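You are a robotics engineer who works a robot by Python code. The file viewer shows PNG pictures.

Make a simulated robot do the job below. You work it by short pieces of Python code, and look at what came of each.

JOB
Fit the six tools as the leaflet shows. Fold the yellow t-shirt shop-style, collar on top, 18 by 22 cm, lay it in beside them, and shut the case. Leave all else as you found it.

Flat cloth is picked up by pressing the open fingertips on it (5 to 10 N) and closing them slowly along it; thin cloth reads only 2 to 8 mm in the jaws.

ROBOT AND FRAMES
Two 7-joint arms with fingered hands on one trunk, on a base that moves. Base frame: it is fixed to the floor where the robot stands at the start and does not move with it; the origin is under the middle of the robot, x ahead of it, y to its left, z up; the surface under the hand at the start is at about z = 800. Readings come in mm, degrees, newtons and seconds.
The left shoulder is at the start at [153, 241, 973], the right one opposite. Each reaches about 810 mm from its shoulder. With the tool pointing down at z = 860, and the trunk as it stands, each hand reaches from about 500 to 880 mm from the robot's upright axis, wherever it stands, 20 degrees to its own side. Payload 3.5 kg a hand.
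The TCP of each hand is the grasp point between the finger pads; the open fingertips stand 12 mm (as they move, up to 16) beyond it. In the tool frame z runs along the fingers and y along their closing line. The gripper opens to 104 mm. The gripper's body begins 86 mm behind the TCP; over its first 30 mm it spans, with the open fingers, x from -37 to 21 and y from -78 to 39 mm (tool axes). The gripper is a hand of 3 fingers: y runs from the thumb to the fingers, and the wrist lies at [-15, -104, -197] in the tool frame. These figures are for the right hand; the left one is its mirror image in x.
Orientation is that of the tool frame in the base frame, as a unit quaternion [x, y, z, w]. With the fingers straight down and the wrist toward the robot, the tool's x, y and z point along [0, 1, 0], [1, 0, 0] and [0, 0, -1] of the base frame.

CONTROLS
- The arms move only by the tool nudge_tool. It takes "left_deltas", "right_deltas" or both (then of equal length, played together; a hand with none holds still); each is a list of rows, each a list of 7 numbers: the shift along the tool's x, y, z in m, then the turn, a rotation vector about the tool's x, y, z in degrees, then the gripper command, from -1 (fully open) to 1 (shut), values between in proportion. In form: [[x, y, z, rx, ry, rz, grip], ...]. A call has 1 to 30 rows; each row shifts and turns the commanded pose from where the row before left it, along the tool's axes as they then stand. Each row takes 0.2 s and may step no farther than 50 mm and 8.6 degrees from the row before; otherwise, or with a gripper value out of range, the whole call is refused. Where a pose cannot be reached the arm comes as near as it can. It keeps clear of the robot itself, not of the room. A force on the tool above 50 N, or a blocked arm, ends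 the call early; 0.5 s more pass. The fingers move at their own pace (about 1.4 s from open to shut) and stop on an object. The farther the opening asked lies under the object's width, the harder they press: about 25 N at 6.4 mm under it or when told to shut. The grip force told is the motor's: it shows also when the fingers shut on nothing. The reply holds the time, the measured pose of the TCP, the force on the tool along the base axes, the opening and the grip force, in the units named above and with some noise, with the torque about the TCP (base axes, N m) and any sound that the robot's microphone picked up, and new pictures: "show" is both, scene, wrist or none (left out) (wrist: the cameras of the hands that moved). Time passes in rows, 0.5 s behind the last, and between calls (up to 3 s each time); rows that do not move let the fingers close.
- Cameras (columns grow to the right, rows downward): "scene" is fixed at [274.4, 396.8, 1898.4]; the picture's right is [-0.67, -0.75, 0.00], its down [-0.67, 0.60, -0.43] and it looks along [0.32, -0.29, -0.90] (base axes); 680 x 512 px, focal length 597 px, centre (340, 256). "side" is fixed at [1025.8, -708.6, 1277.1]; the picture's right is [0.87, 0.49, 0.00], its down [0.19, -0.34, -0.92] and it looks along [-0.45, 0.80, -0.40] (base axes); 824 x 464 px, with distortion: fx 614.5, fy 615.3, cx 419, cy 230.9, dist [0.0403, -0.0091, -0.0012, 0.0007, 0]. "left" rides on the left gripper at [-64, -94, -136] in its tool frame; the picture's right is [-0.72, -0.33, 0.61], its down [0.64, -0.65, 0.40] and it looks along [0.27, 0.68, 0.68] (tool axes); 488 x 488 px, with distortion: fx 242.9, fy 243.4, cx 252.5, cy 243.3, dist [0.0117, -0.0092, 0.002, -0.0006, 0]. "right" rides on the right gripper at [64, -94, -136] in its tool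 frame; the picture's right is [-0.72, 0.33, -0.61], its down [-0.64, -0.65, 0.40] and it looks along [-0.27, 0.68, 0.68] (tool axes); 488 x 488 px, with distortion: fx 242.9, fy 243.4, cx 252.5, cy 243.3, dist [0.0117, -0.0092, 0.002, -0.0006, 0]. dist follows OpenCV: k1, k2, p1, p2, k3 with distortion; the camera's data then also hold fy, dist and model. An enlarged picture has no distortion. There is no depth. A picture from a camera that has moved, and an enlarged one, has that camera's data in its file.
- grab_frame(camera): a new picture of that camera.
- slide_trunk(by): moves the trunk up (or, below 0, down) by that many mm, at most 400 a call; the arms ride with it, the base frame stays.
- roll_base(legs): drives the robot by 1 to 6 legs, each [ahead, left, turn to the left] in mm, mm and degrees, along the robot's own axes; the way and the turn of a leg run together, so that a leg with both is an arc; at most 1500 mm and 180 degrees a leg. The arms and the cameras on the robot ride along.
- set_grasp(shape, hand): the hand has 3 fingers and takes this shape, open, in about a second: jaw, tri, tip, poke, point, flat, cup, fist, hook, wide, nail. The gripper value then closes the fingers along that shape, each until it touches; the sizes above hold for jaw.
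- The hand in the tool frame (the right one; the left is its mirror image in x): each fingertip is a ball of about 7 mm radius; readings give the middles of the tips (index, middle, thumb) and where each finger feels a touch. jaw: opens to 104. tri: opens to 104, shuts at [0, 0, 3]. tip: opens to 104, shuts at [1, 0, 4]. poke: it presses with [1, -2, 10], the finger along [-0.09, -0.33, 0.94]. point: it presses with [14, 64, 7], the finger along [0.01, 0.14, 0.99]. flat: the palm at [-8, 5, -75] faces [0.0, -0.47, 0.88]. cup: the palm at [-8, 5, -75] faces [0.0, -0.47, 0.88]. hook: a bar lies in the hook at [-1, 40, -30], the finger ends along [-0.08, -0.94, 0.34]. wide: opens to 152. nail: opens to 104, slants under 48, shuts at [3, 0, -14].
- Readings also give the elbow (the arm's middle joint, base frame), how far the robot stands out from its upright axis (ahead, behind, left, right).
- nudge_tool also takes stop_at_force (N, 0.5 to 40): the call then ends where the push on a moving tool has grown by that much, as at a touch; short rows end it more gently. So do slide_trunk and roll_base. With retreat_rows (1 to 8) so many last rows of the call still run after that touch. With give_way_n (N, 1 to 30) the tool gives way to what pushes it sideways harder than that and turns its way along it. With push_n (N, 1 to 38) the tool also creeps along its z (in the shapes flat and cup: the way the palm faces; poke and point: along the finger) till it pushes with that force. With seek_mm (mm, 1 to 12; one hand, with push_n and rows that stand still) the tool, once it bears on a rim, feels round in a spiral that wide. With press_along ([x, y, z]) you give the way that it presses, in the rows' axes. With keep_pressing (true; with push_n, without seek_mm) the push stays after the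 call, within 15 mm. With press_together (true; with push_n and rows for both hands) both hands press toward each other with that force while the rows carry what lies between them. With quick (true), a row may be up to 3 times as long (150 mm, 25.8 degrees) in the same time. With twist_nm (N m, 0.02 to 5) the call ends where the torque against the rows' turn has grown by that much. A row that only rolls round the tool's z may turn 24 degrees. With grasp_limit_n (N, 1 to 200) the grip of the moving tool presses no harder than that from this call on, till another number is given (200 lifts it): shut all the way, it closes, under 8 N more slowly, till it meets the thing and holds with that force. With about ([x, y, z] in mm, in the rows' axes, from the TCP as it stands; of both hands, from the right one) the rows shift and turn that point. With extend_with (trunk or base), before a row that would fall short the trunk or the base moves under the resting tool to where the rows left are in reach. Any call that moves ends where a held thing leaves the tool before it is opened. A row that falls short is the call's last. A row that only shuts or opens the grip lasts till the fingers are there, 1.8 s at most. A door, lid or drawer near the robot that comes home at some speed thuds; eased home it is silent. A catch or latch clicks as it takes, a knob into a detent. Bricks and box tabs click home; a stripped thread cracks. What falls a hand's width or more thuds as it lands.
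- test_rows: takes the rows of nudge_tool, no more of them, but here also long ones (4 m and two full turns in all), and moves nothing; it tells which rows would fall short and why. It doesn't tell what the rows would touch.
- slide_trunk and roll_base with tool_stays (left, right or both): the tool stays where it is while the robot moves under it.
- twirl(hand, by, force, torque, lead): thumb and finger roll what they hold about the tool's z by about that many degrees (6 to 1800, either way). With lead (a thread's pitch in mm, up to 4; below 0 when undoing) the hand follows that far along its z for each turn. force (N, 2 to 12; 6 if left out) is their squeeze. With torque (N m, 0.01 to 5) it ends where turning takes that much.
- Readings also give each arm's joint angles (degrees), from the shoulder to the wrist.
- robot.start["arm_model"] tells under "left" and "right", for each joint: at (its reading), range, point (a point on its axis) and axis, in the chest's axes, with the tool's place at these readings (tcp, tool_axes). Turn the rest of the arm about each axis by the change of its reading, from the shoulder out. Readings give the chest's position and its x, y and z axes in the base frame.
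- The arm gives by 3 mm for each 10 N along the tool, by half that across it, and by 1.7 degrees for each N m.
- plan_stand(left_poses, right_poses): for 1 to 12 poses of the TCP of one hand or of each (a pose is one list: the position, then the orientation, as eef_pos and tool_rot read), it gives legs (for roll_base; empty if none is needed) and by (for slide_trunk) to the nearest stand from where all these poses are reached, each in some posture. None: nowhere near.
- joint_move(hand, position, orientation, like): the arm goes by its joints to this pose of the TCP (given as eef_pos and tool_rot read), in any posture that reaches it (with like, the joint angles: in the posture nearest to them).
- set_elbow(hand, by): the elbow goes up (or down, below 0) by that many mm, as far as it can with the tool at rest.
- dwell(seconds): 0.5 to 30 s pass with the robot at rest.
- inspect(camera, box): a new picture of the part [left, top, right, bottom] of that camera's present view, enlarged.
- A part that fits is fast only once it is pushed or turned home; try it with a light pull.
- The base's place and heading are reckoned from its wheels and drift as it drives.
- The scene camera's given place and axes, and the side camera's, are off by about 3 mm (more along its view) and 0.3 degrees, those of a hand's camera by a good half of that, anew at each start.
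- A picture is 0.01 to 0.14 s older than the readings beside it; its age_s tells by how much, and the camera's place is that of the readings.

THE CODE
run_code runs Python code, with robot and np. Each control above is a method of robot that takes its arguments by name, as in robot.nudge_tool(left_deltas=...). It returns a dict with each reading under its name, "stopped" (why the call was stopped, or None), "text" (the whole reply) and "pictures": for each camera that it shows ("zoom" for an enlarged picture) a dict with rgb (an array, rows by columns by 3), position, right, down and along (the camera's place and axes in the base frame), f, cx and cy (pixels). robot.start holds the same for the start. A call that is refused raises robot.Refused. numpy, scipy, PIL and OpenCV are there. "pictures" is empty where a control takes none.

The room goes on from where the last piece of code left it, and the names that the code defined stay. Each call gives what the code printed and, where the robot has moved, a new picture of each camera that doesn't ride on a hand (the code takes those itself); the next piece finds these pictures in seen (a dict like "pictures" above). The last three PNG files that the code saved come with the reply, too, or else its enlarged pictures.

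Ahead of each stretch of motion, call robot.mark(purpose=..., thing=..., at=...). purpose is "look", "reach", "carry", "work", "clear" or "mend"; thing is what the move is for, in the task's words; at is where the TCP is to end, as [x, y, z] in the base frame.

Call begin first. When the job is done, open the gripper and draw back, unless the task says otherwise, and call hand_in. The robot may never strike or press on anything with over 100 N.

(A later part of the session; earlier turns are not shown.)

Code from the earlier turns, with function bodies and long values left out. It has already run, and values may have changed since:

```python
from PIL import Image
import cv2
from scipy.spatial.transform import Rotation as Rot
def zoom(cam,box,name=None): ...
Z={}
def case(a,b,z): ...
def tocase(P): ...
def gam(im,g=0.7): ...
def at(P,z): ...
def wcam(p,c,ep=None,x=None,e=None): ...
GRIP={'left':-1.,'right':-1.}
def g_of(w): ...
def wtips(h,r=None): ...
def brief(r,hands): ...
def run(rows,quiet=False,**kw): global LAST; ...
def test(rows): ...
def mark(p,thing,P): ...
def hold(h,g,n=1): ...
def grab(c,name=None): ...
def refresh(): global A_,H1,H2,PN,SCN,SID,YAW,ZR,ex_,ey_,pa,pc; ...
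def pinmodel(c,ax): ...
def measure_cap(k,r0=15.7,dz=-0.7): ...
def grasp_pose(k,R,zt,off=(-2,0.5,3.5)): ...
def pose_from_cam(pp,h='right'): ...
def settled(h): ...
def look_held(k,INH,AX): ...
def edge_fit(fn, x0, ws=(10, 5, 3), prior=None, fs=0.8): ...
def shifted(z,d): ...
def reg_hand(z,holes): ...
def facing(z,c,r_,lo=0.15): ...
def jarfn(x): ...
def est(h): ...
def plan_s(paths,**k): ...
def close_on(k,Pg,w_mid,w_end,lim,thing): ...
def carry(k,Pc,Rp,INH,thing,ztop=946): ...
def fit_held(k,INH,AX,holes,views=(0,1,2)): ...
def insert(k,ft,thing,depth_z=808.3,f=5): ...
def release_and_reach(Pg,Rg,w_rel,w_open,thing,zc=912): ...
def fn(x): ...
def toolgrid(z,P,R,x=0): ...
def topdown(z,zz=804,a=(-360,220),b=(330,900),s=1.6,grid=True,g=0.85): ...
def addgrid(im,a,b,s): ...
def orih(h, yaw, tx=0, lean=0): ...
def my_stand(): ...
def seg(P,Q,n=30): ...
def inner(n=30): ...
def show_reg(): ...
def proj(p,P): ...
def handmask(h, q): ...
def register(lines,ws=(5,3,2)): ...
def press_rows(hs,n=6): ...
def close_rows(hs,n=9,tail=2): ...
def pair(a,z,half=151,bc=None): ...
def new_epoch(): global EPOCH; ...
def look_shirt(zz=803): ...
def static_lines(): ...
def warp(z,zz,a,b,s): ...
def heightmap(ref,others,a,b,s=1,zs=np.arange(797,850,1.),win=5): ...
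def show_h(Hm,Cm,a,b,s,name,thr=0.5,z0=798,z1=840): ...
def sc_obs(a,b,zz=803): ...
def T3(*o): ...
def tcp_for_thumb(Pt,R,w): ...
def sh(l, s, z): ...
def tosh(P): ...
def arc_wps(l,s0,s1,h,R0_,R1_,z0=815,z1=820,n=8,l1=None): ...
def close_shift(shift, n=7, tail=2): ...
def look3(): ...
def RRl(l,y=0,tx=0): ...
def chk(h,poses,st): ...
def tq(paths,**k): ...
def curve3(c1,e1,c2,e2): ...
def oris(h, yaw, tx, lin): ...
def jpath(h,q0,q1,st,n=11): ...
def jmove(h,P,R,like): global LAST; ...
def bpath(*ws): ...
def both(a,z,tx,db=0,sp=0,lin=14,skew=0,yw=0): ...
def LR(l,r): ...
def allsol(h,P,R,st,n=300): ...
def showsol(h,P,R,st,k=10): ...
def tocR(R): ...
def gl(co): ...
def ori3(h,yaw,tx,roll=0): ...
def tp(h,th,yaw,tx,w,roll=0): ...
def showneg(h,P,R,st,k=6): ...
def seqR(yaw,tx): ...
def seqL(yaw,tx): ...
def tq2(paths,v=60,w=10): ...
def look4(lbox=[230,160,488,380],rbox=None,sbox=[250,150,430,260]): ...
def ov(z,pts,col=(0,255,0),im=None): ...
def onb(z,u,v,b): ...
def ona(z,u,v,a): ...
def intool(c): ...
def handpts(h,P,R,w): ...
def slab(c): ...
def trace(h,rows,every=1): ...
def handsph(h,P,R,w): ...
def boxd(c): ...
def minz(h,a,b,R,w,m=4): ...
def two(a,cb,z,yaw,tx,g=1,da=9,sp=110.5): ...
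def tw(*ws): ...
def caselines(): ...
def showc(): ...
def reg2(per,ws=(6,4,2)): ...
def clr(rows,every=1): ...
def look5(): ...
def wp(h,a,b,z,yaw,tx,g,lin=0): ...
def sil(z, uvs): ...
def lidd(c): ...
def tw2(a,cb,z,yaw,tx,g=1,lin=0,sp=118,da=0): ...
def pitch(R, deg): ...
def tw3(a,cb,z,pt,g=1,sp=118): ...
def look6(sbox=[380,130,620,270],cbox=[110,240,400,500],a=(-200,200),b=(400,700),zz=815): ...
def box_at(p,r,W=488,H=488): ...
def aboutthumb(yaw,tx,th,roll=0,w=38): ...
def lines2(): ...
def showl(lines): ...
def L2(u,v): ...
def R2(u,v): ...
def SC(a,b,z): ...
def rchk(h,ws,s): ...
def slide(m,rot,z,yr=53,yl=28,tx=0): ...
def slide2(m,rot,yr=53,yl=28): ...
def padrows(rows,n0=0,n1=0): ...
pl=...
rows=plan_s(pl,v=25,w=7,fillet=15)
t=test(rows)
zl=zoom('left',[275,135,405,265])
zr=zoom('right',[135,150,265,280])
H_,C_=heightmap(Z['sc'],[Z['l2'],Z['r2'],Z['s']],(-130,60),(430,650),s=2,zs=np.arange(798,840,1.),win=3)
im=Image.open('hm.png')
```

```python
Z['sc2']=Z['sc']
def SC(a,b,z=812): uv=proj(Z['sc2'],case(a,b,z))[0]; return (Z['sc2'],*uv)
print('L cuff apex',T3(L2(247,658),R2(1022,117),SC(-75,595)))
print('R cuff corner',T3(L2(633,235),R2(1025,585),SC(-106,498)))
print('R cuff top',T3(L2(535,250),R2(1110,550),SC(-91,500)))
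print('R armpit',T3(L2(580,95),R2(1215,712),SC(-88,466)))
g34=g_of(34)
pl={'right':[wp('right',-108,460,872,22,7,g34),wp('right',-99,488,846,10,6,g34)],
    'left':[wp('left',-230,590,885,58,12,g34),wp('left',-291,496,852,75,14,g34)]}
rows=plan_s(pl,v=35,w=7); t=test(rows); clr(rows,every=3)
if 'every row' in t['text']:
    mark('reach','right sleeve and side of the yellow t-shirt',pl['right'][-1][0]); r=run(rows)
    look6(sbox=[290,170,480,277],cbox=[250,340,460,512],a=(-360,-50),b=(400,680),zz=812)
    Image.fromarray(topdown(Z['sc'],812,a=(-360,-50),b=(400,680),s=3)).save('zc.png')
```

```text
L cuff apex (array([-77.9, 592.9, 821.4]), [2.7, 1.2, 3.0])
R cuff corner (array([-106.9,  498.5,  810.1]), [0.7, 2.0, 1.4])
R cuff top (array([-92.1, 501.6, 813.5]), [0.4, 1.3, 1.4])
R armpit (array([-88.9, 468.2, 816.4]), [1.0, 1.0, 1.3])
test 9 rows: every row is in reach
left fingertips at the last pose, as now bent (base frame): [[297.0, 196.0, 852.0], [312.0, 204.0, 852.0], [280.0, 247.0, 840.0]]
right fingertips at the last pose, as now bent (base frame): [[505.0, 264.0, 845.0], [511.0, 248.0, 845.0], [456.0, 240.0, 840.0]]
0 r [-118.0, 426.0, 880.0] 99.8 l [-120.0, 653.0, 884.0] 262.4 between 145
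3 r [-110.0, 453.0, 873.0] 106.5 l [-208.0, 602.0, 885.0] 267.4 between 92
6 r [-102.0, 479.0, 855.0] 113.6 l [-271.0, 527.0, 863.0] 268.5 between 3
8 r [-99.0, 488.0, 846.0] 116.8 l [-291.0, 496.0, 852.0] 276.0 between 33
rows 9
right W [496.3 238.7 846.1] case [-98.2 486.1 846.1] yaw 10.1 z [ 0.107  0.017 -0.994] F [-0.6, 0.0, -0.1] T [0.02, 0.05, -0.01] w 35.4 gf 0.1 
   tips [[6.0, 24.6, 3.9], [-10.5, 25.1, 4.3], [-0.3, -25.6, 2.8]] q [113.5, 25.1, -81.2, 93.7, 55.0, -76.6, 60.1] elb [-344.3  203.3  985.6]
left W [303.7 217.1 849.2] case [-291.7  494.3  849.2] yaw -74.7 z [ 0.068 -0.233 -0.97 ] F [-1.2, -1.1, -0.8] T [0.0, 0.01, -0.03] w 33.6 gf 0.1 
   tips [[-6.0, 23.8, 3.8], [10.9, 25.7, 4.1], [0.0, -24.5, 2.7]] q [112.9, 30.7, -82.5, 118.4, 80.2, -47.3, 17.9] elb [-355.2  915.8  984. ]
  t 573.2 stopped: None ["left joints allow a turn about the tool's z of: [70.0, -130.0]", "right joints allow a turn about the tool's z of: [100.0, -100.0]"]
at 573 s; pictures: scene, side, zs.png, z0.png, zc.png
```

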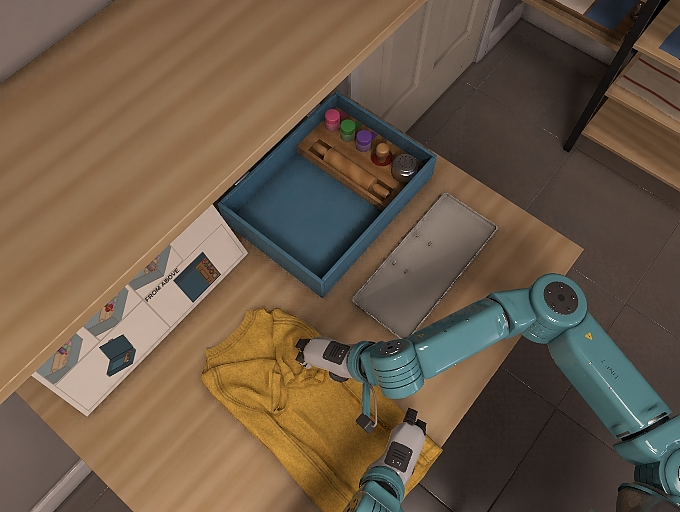

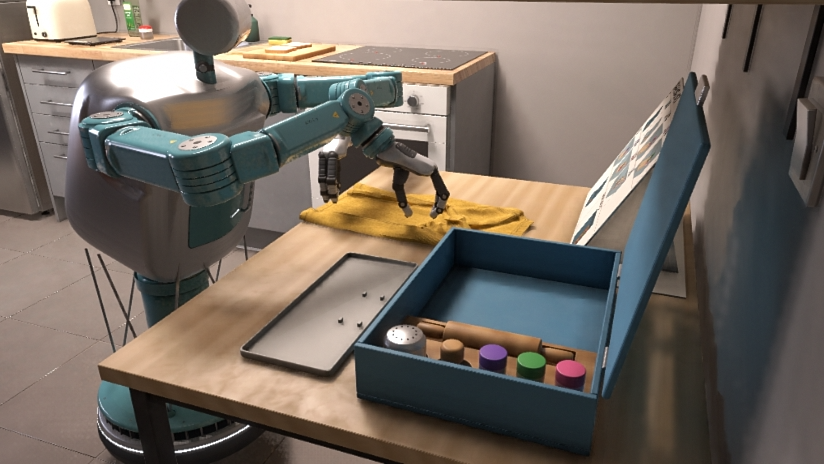

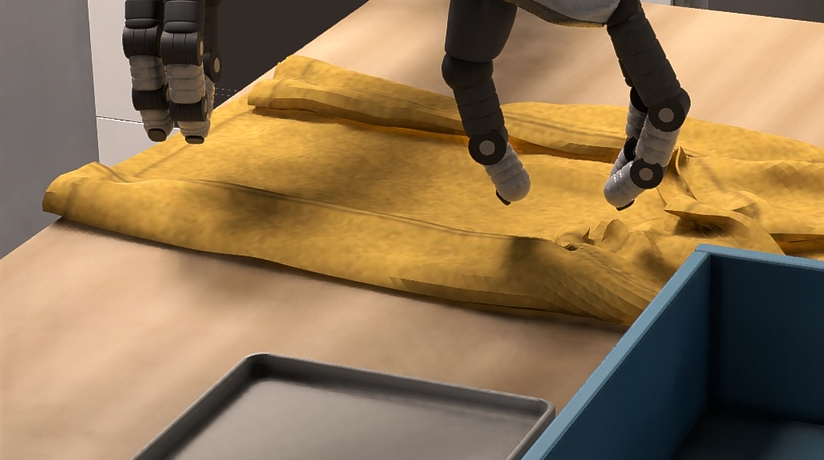

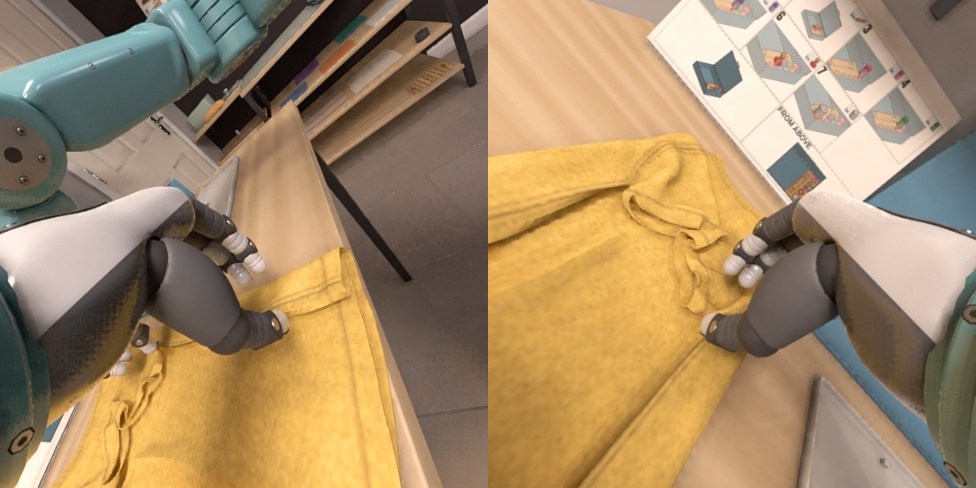

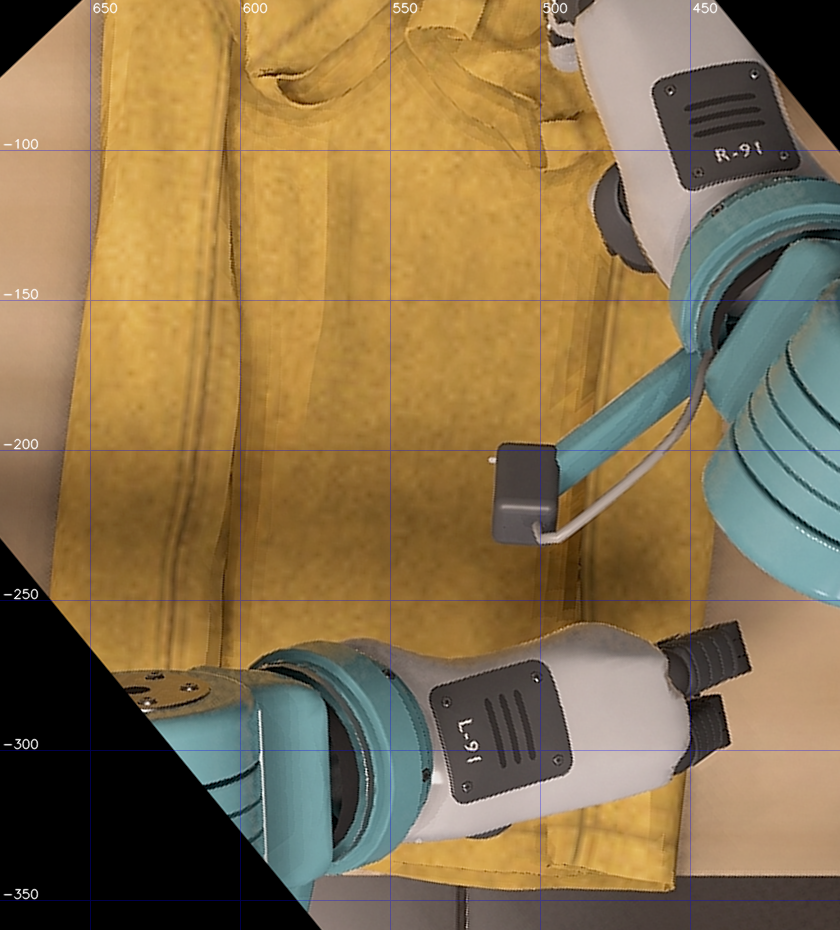

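```python
zl=zoom('left',[225,225,385,385]); Z['l2']=wcam(zl,'left')
Image.fromarray(cv2.resize(gam(zl['rgb'],1.3),(900,900),interpolation=cv2.INTER_CUBIC)).save('z0.png')
H_,C_=heightmap(Z['sc'],[Z['l2'],Z['r'],Z['s'],Z['l']],(-350,-100),(430,680),s=1,zs=np.arange(797,830,0.5),win=5)
show_h(H_,C_,(-350,-100),(430,680),1,'hm.png',z0=798,z1=825)
im=Image.open('hm.png'); im.resize((im.width*2,im.height*2),Image.NEAREST).save('hm.png')
H2,C2=heightmap(Z['l2'],[Z['s']],(-350,-250),(440,560),s=2,zs=np.arange(797,830,0.5),win=4)
show_h(H2,C2,(-350,-250),(440,560),2,'hm2.png',z0=798,z1=825)
im=Image.open('hm2.png'); im.resize((im.width*3,im.height*3),Image.NEAREST).save('hm2.png')
```

```text
at 573 s; pictures: z0.png, hm.png, hm2.png
```

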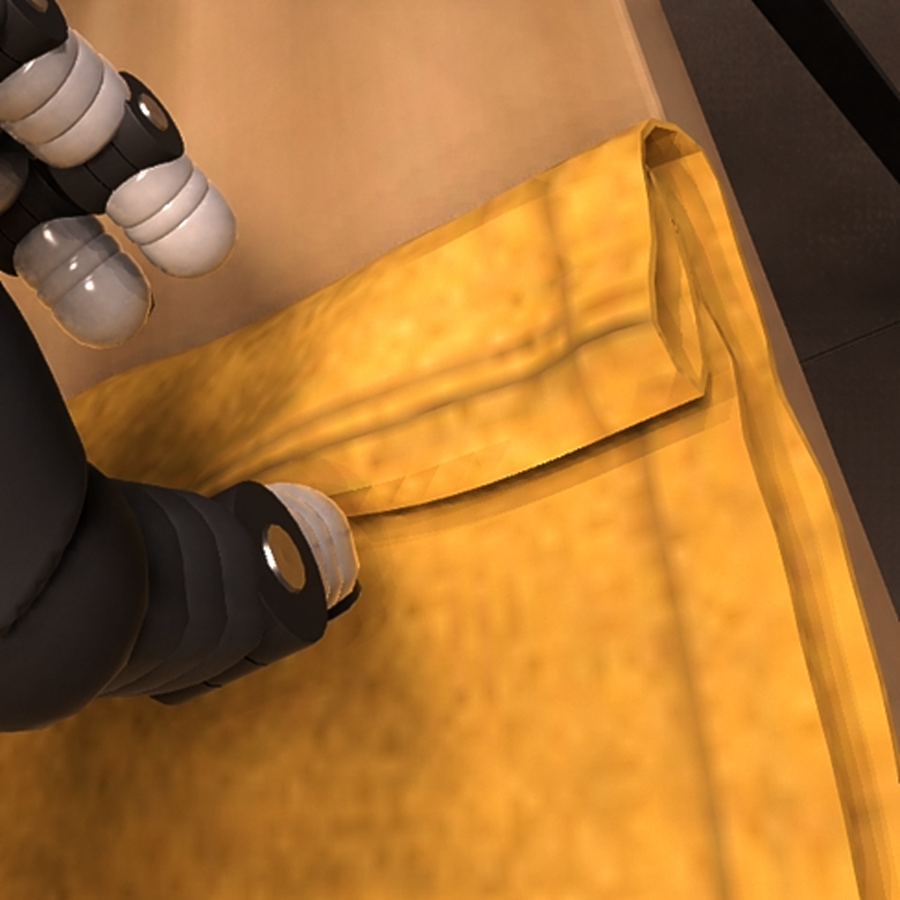

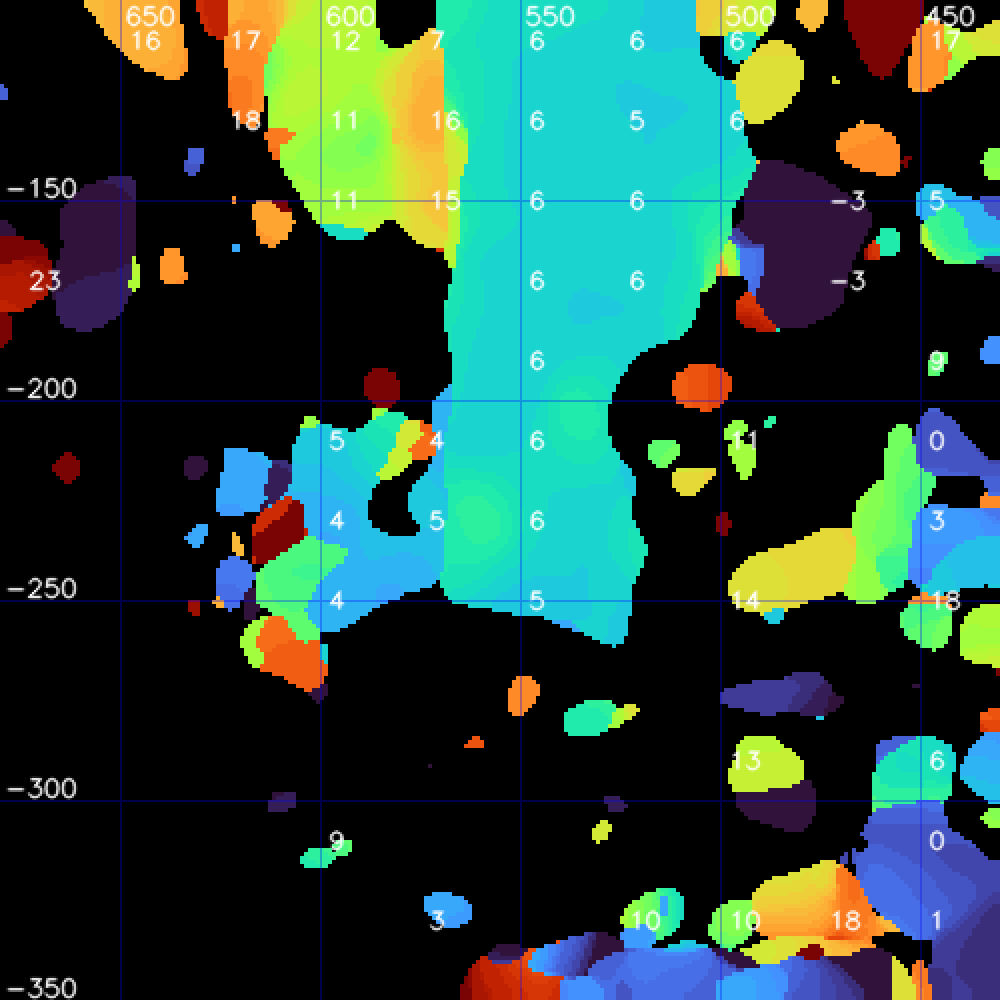

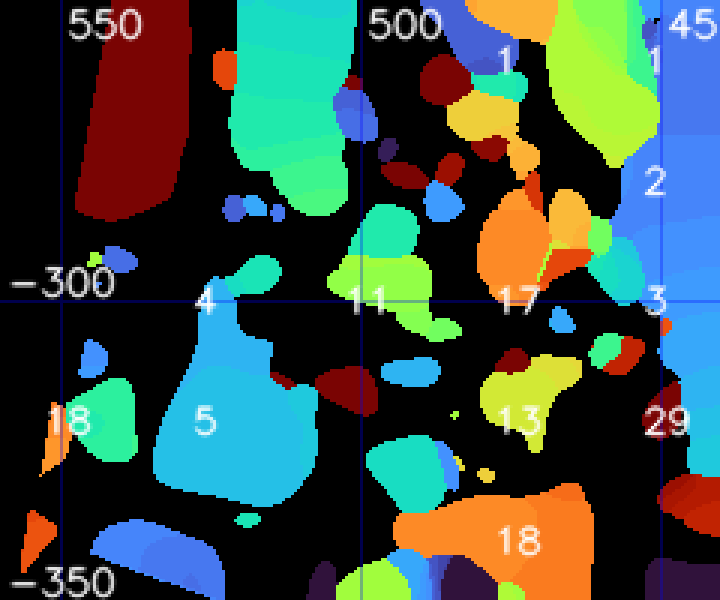

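```python
def minclr(rows):
    S_={h:list(est(h)) for h in ('right','left')}; n=len(next(iter(rows.values()))); mb=1e9; mc=1e9
    for i in range(n):
        C={}
        for h,(P,R) in S_.items():
            row=rows[h+'_deltas'][i] if h+'_deltas' in rows else [0,0,0,0,0,0,GRIP[h]]
            P=P+R@np.array(row[:3])*1000; R=R@Rot.from_rotvec(np.radians(row[3:6])).as_matrix(); S_[h]=[P,R]
            C[h]=handsph(h,P,R,(1-row[6])*52); mc=min(mc,(boxd(C[h][0])-C[h][1]).min())
        (c1,r1),(c2,r2)=C.values(); mb=min(mb,(np.linalg.norm(c1[:,None]-c2[None],axis=2)-r1[:,None]-r2[None]).min())
    return round(mb,1),round(mc,1)
def ok(rows,mb=10,mc=8):
    t=robot.test_rows(**{k_:v[:30] for k_,v in rows.items()}); a_,b_=minclr(rows); good='every row' in t['text'] and a_>=mb and b_>=mc
    print('rows',len(next(iter(rows.values()))),t['text'].split('\n')[0][:300],'between',a_,'case',b_,'OK' if good else 'NOT OK'); return good
pl={'right':[wp('right',-97,491,826,10,4,g34),wp('right',-97,491,817.8,10,4,g34)],
    'left':[wp('left',-292,489,826,80,3,g34),wp('left',-292,489,817.5,80,3,g34)]}
rows=plan_s(pl,v=14,w=6,fillet=3)
if ok(rows):
    mark('reach','right sleeve and side of the yellow t-shirt',pl['right'][-1][0]); r=run(rows)
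    for h in('right','left'):
        P,R=est(h); print(h,tocase(P),[tocase(P+R@np.array(t_)).tolist() for t_ in r[h+'_fingertips']])
    zl=zoom('left',[190,200,350,360]); zr=zoom('right',[150,200,310,360])
    Image.fromarray(np.hstack([cv2.resize(gam(zl['rgb'],1.1),(700,700),interpolation=cv2.INTER_CUBIC),cv2.resize(gam(zr['rgb'],1.1),(700,700),interpolation=cv2.INTER_CUBIC)])).save('z0.png')
    zoom('side',[290,170,480,277],'zs.png')
```

```text
rows 4 every row is in reach between 22.1 case 115.9 OK
rows 4
right W [495.3 243.2 819.7] case [-98.5 490.7 819.7] yaw 9.6 z [ 0.066  0.01  -0.998] F [-0.2, 0.4, -1.0] T [-0.01, -0.01, -0.02] w 35.4 gf 0.1 
   tips [[6.0, 24.6, 3.9], [-10.5, 25.1, 4.3], [-0.3, -25.6, 2.8]] q [111.0, 23.7, -82.0, 91.7, 54.3, -76.0, 60.2] elb [-342.1  211.3  972.7]
left W [304.2 213.6 817.3] case [-291.8  490.9  817.3] yaw -80.2 z [ 0.008 -0.056 -0.998] F [-0.2, 0.4, -0.3] T [0.0, -0.01, 0.0] w 33.6 gf 0.1 
   tips [[-6.0, 23.8, 3.8], [10.9, 25.7, 4.1], [0.0, -24.5, 2.7]] q [113.9, 23.5, -85.3, 109.8, 88.6, -54.7, 7.8] elb [-343.5  879.2  986.1]
  t 574.4 stopped: None ["left joints allow a turn about the tool's z of: [30.0, -130.0]", "right joints allow a turn about the tool's z of: [100.0, -100.0]"]
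right [-97.2 490.6 818.9] [[-73.8, 500.7, 816.7], [-70.5, 484.5, 816.3], [-122.2, 486.0, 814.4]]
left [-291.8  490.7  818. ] [[-293.6, 466.1, 815.6], [-276.6, 467.1, 815.3], [-295.9, 514.7, 814.0]]
at 574 s; pictures: scene, side, z0.png, zs.png
```

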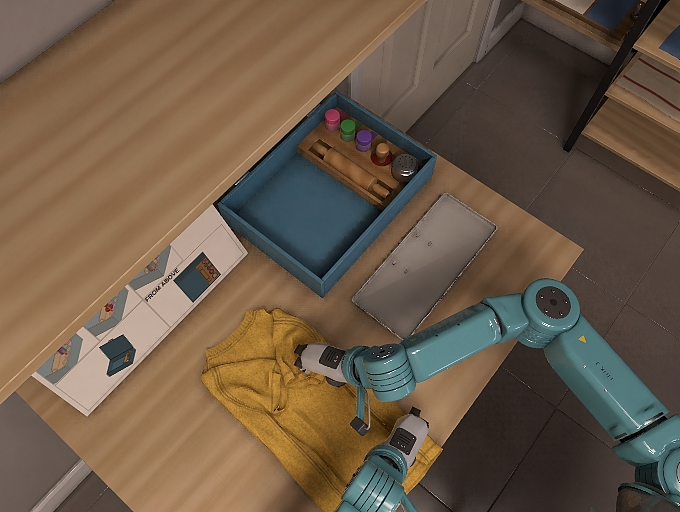

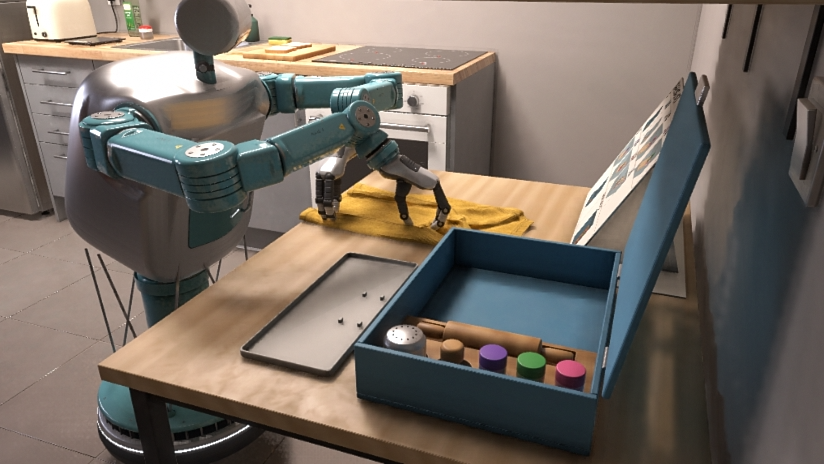

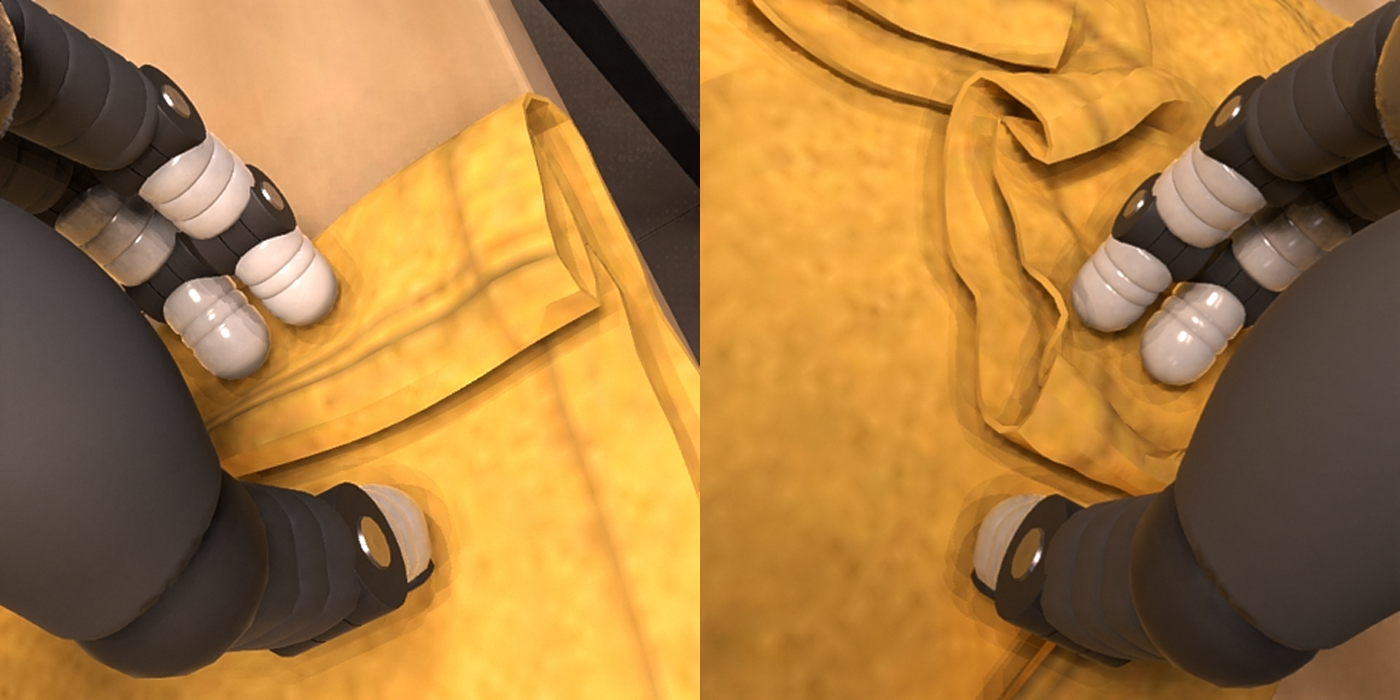

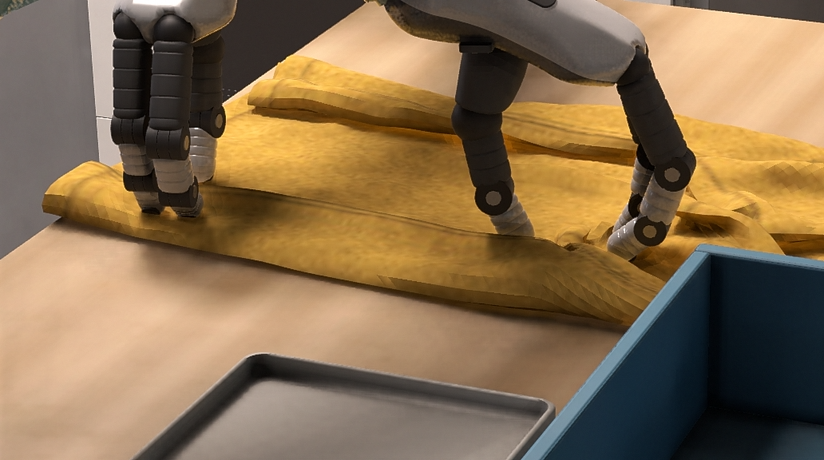

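```python
def hz(n=700,lb=[190,200,350,360],rb=[150,200,310,360],g=1.1,name='z0.png'):
    zl=zoom('left',lb); zr=zoom('right',rb); Z['l2']=wcam(zl,'left'); Z['r2']=wcam(zr,'right')
    Image.fromarray(np.hstack([cv2.resize(gam(zl['rgb'],g),(n,n),interpolation=cv2.INTER_CUBIC),cv2.resize(gam(zr['rgb'],g),(n,n),interpolation=cv2.INTER_CUBIC)])).save(name)
mark('work','right sleeve and side of the yellow t-shirt',case(-92,492,840))
r=run(close_shift({'right':5,'left':6},n=6,tail=2),grasp_limit_n=10)
hz(name='z1.png')
if r['right_width']<12 and r['left_width']<12:
    pl={'right':[wp('right',-92,500,842,10,4,1)],'left':[wp('left',-293,494,840,80,8,1)]}
    rows=plan_s(pl,v=10,w=6,fillet=3)
    if ok(rows): r=run(rows); hz(lb=[170,170,390,390],rb=[110,170,330,390]); zoom('side',[290,170,480,277],'zs.png')
```

```text
rows 8
right W [500.6 244.6 819.6] case [-93.  491.3 819.6] yaw 9.8 z [ 0.069  0.013 -0.998] F [0.8, -1.1, 1.1] T [-0.01, 0.01, -0.01] w 0.0 gf 1.7 
   tips [[6.6, 4.2, 4.1], [-10.6, 3.0, 4.0], [-0.5, -9.2, 4.1]] q [111.0, 23.2, -82.0, 90.4, 54.4, -75.5, 59.5] elb [-342.1  212.2  971.7]
left W [305.5 205.7 819.4] case [-291.8  482.8  819.4] yaw -80.2 z [ 0.008 -0.056 -0.998] F [0.4, -0.9, 0.8] T [0.01, -0.02, 0.0] w 0.2 gf 8.8 
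   tips [[-6.9, 4.4, 4.9], [11.5, 3.2, 5.1], [0.8, -8.7, 3.5]] q [113.9, 22.3, -85.3, 108.8, 88.4, -54.7, 8.0] elb [-341.7  876.2  985. ]
  t 576.5 stopped: None ['left_mean force: [0.45, -0.13, 0.25]', 'right_mean force: [0.0, 0.08, 0.17]', "left joints allow a turn about the tool's z of: [20.0, -130.0]", "right joints allow a turn about the tool's z of: [90.0, -100.0]"]
rows 4 every row is in reach between 24.9 case 117.2 OK
rows 4
right W [500.8 253.8 842.8] case [-91.4 500.3 842.8] yaw 9.9 z [ 0.066  0.013 -0.998] F [-0.6, -0.1, -0.4] T [0.01, -0.01, 0.01] w 0.0 gf 10.3 
   tips [[6.1, 1.7, 4.8], [-11.2, 2.6, 3.3], [-0.9, -7.7, 3.9]] q [112.8, 21.1, -80.7, 88.0, 56.2, -77.2, 58.3] elb [-338.4  227.1  982.7]
left W [302.9 216.9 838.6] case [-292.6  494.2  838.6] yaw -80.0 z [ 0.02 -0.14 -0.99] F [-0.9, -0.1, 0.8] T [0.02, -0.03, 0.01] w 0.2 gf 9.9 
   tips [[-5.6, 0.8, 3.4], [10.2, 2.7, 4.6], [3.9, -6.9, 3.3]] q [113.6, 27.2, -83.4, 112.3, 89.6, -51.4, 6.8] elb [-349.7  898.   987.7]
  t 578.3 stopped: None ["left joints allow a turn about the tool's z of: [30.0, -140.0]", "right joints allow a turn about the tool's z of: [90.0, -90.0]"]
at 579 s; pictures: scene, side, z1.png, z0.png, zs.png
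```

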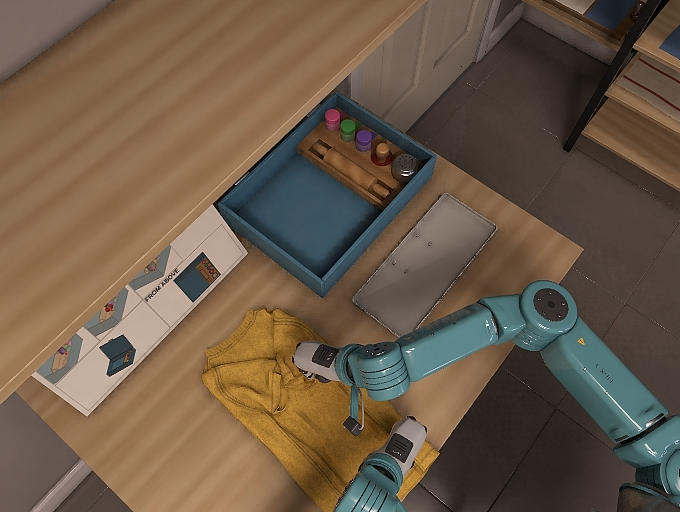

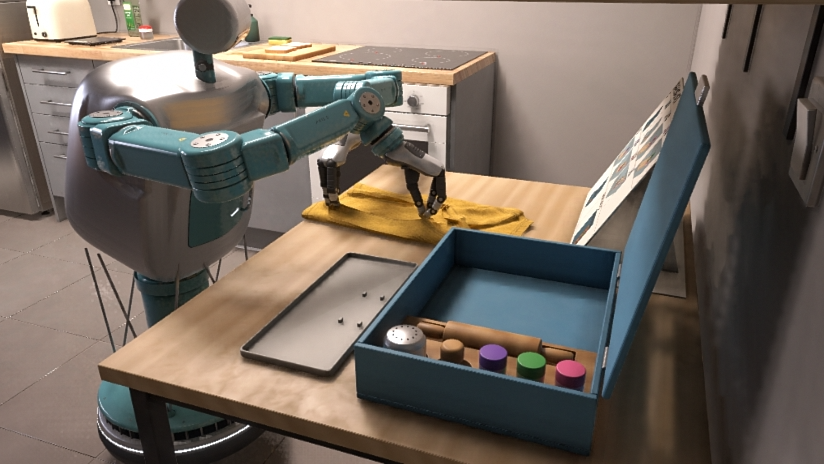

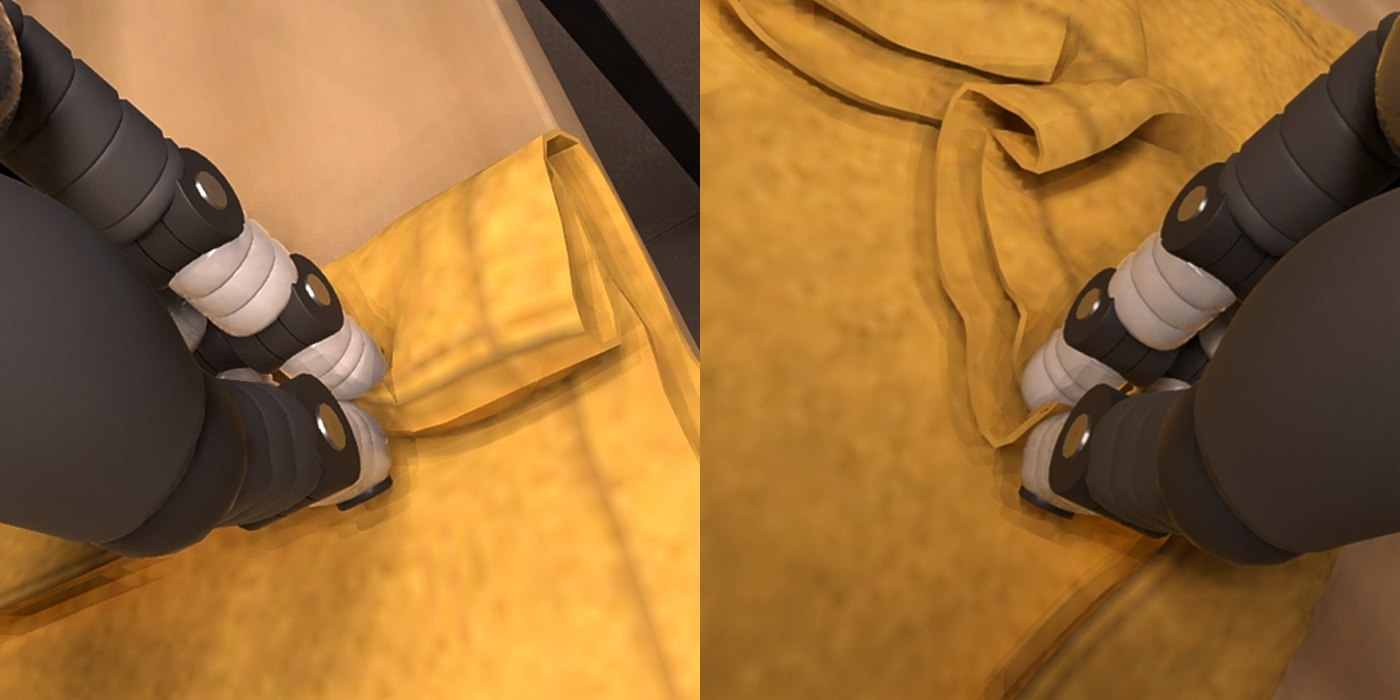

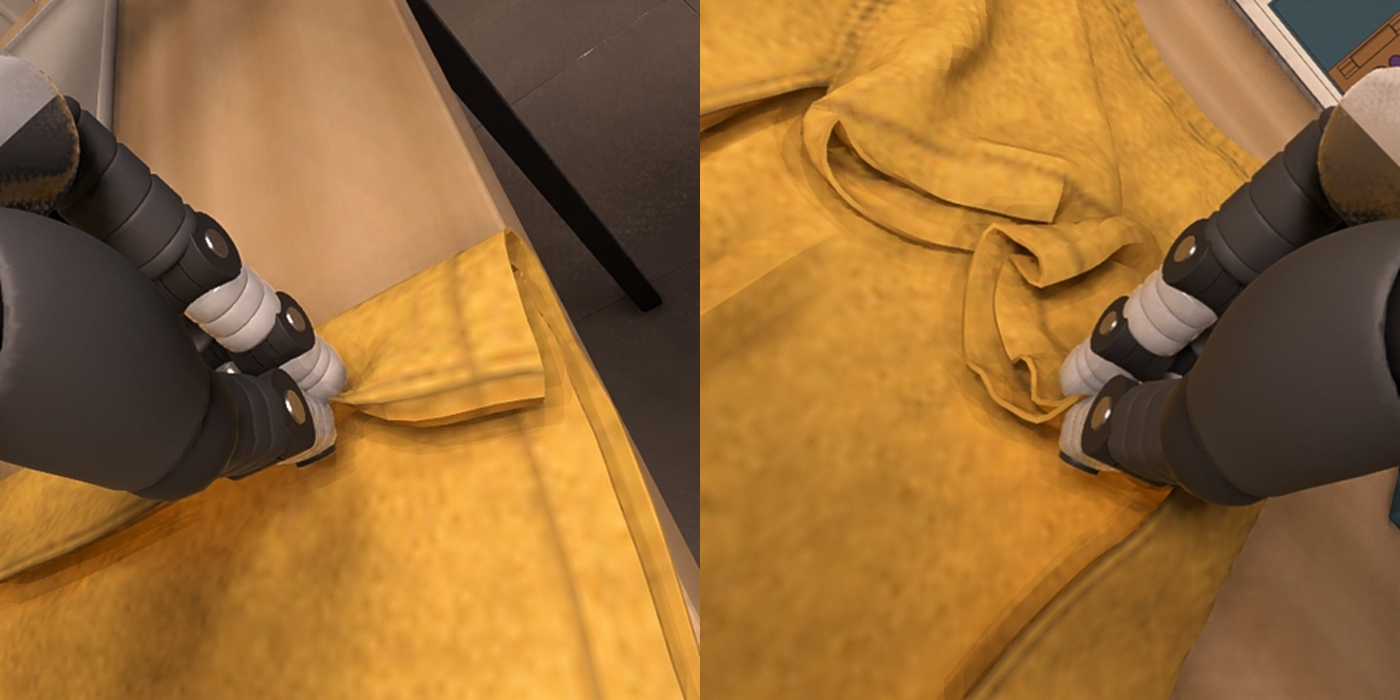

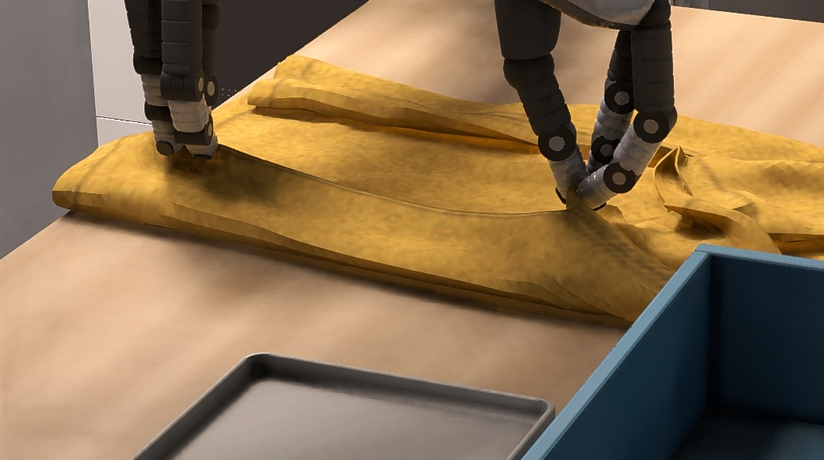

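```python
pl={'right':[wp('right',-88,522,860,10,4,1),wp('right',-86,550,850,10,4,1),wp('right',-88,556,832,10,4,1)],
    'left':[wp('left',-294,514,853,80,10,1),wp('left',-295,539,843,80,12,1),wp('left',-294,545,826,80,12,1)]}
rows=plan_s(pl,v=10,w=6,fillet=12)
if ok(rows):
    mark('work','right sleeve and side of the yellow t-shirt',pl['right'][-1][0]); r=run(rows)
    look6(sbox=[290,160,550,290],cbox=[150,270,480,512],a=(-380,140),b=(380,700),zz=812)
```

```text
rows 9 every row is in reach between 32.2 case 129.8 OK
rows 9
right W [493.7 308.6 831.7] case [-90.  555.5 831.7] yaw 10.2 z [ 0.068  0.011 -0.998] F [0.8, -0.6, 0.4] T [0.02, 0.01, 0.06] w 0.0 gf 9.7 
   tips [[6.1, 1.7, 4.8], [-11.2, 2.6, 3.3], [-0.9, -7.7, 3.9]] q [112.9, 11.7, -82.5, 80.5, 54.6, -76.4, 60.5] elb [-328.7  271.6  982.4]
left W [294.6 267.6 827.5] case [-293.   545.6  827.5] yaw -79.9 z [ 0.04  -0.199 -0.979] F [0.8, 0.5, -0.9] T [0.0, -0.02, 0.03] w 0.2 gf 9.8 
   tips [[-5.6, 0.8, 3.4], [10.2, 2.7, 4.6], [3.9, -6.9, 3.3]] q [108.6, 39.3, -81.4, 119.9, 90.2, -48.2, 0.8] elb [-378.7  955.8  964.5]
  t 581.2 stopped: None ["left joints allow a turn about the tool's z of: [40.0, -140.0]", "right joints allow a turn about the tool's z of: [70.0, -80.0]"]
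at 583 s; pictures: scene, side, zs.png, zc.png, z0.png
```

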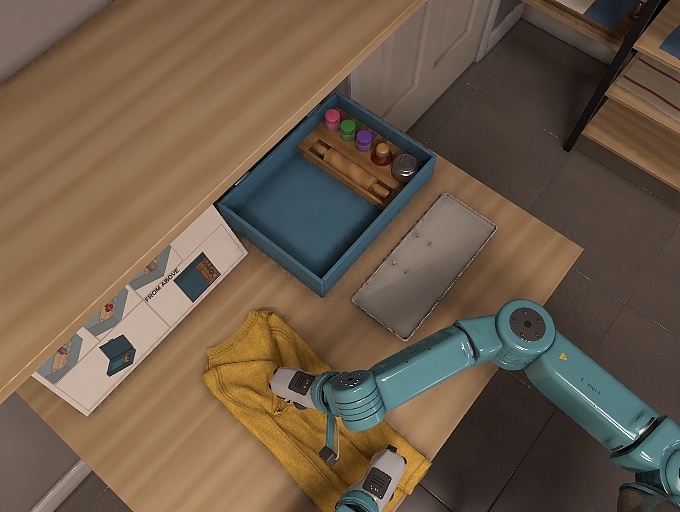

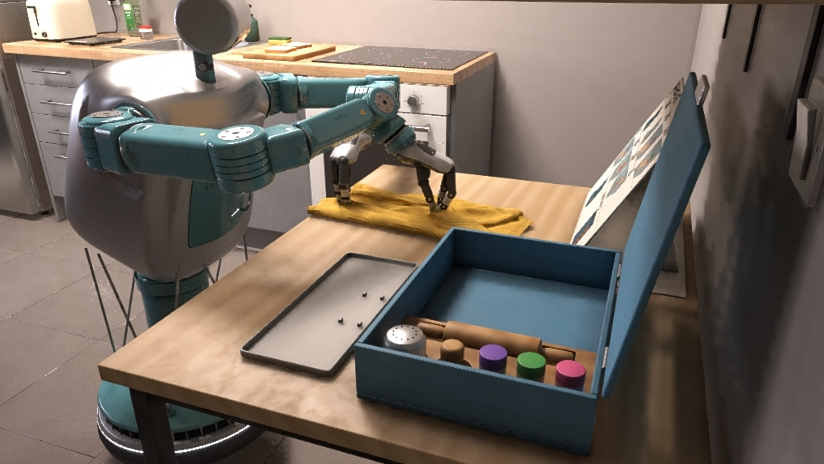

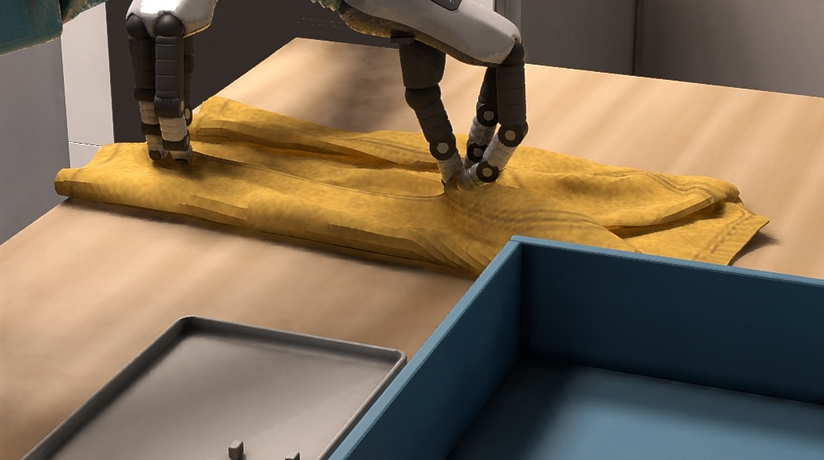

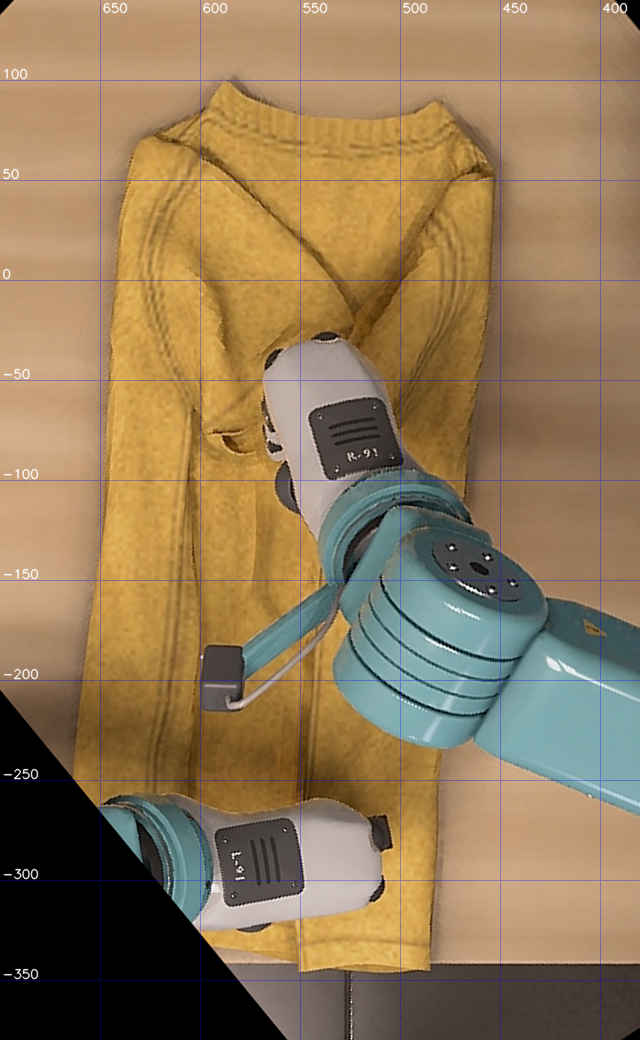

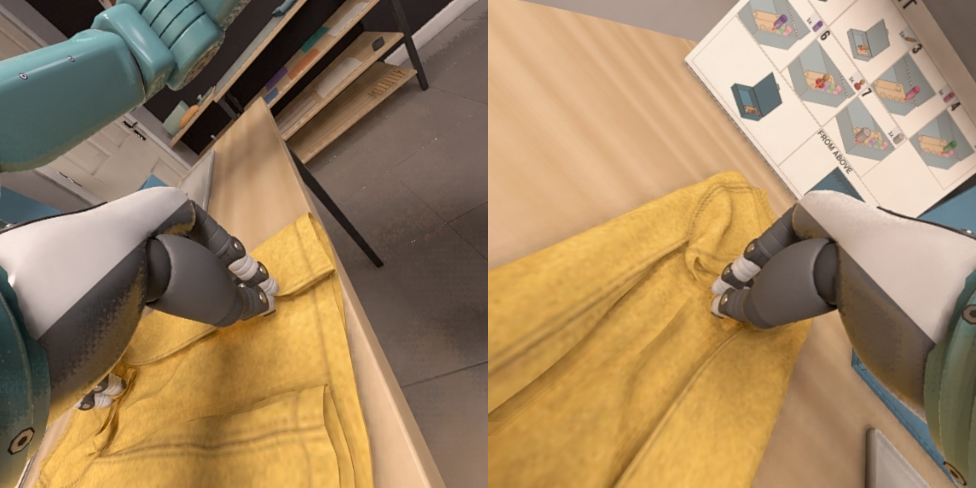

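```python
g18=g_of(18)
pl={'right':[wp('right',-88,556,827,10,4,1),wp('right',-90,556,827,10,4,g18),wp('right',-90,556,828,10,4,g18),wp('right',-92,554,856,12,4,g_of(22))],
    'left':[wp('left',-294,547,823,80,12,1),wp('left',-294,553,824,80,12,g18),wp('left',-294,554,825,80,12,g18),wp('left',-296,562,852,80,12,g_of(22))]}
r1=plan_s({h:v[:2] for h,v in pl.items()},v=6,w=6,fillet=1,ease=False); r1=padrows(r1,0,1)
if ok(r1):
    mark('clear','right sleeve and side of the yellow t-shirt',pl['right'][-1][0]); r=run(r1,quiet=True)
    r2=plan_s({h:v[3:] for h,v in pl.items()},v=12,w=6,fillet=1)
    r=run(r2)
    look6(sbox=[290,160,550,290],cbox=[150,270,480,512],a=(-380,140),b=(380,700),zz=812)
```

```text
rows 3 every row is in reach between 39.9 case 170.8 OK
rows 4
right W [490.7 305.6 855.4] case [-93.3 553.1 855.4] yaw 11.9 z [ 0.069  0.014 -0.998] F [0.0, -0.3, -0.4] T [0.01, -0.05, 0.01] w 21.4 gf 0.1 
   tips [[6.4, 18.1, 3.9], [-11.0, 18.4, 3.8], [-0.1, -19.1, 3.1]] q [115.0, 12.4, -80.3, 81.1, 57.0, -77.9, 57.6] elb [-329.9  272.7  992.7]
left W [288.7 283.4 852.2] case [-296.4  562.2  852.2] yaw -80.1 z [ 0.039 -0.207 -0.978] F [-0.7, 0.6, 0.0] T [0.03, 0.02, 0.02] w 22.1 gf 0.1 
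   tips [[-5.7, 18.5, 3.6], [10.7, 17.6, 4.0], [-0.1, -18.9, 2.6]] q [111.8, 42.4, -79.6, 120.8, 96.3, -49.8, -1.7] elb [-386.6  971.   977.6]
  t 590.4 stopped: None ["left joints allow a turn about the tool's z of: [50.0, -150.0]", "right joints allow a turn about the tool's z of: [70.0, -80.0]"]
at 590 s; pictures: scene, side, zs.png, zc.png, z0.png
```

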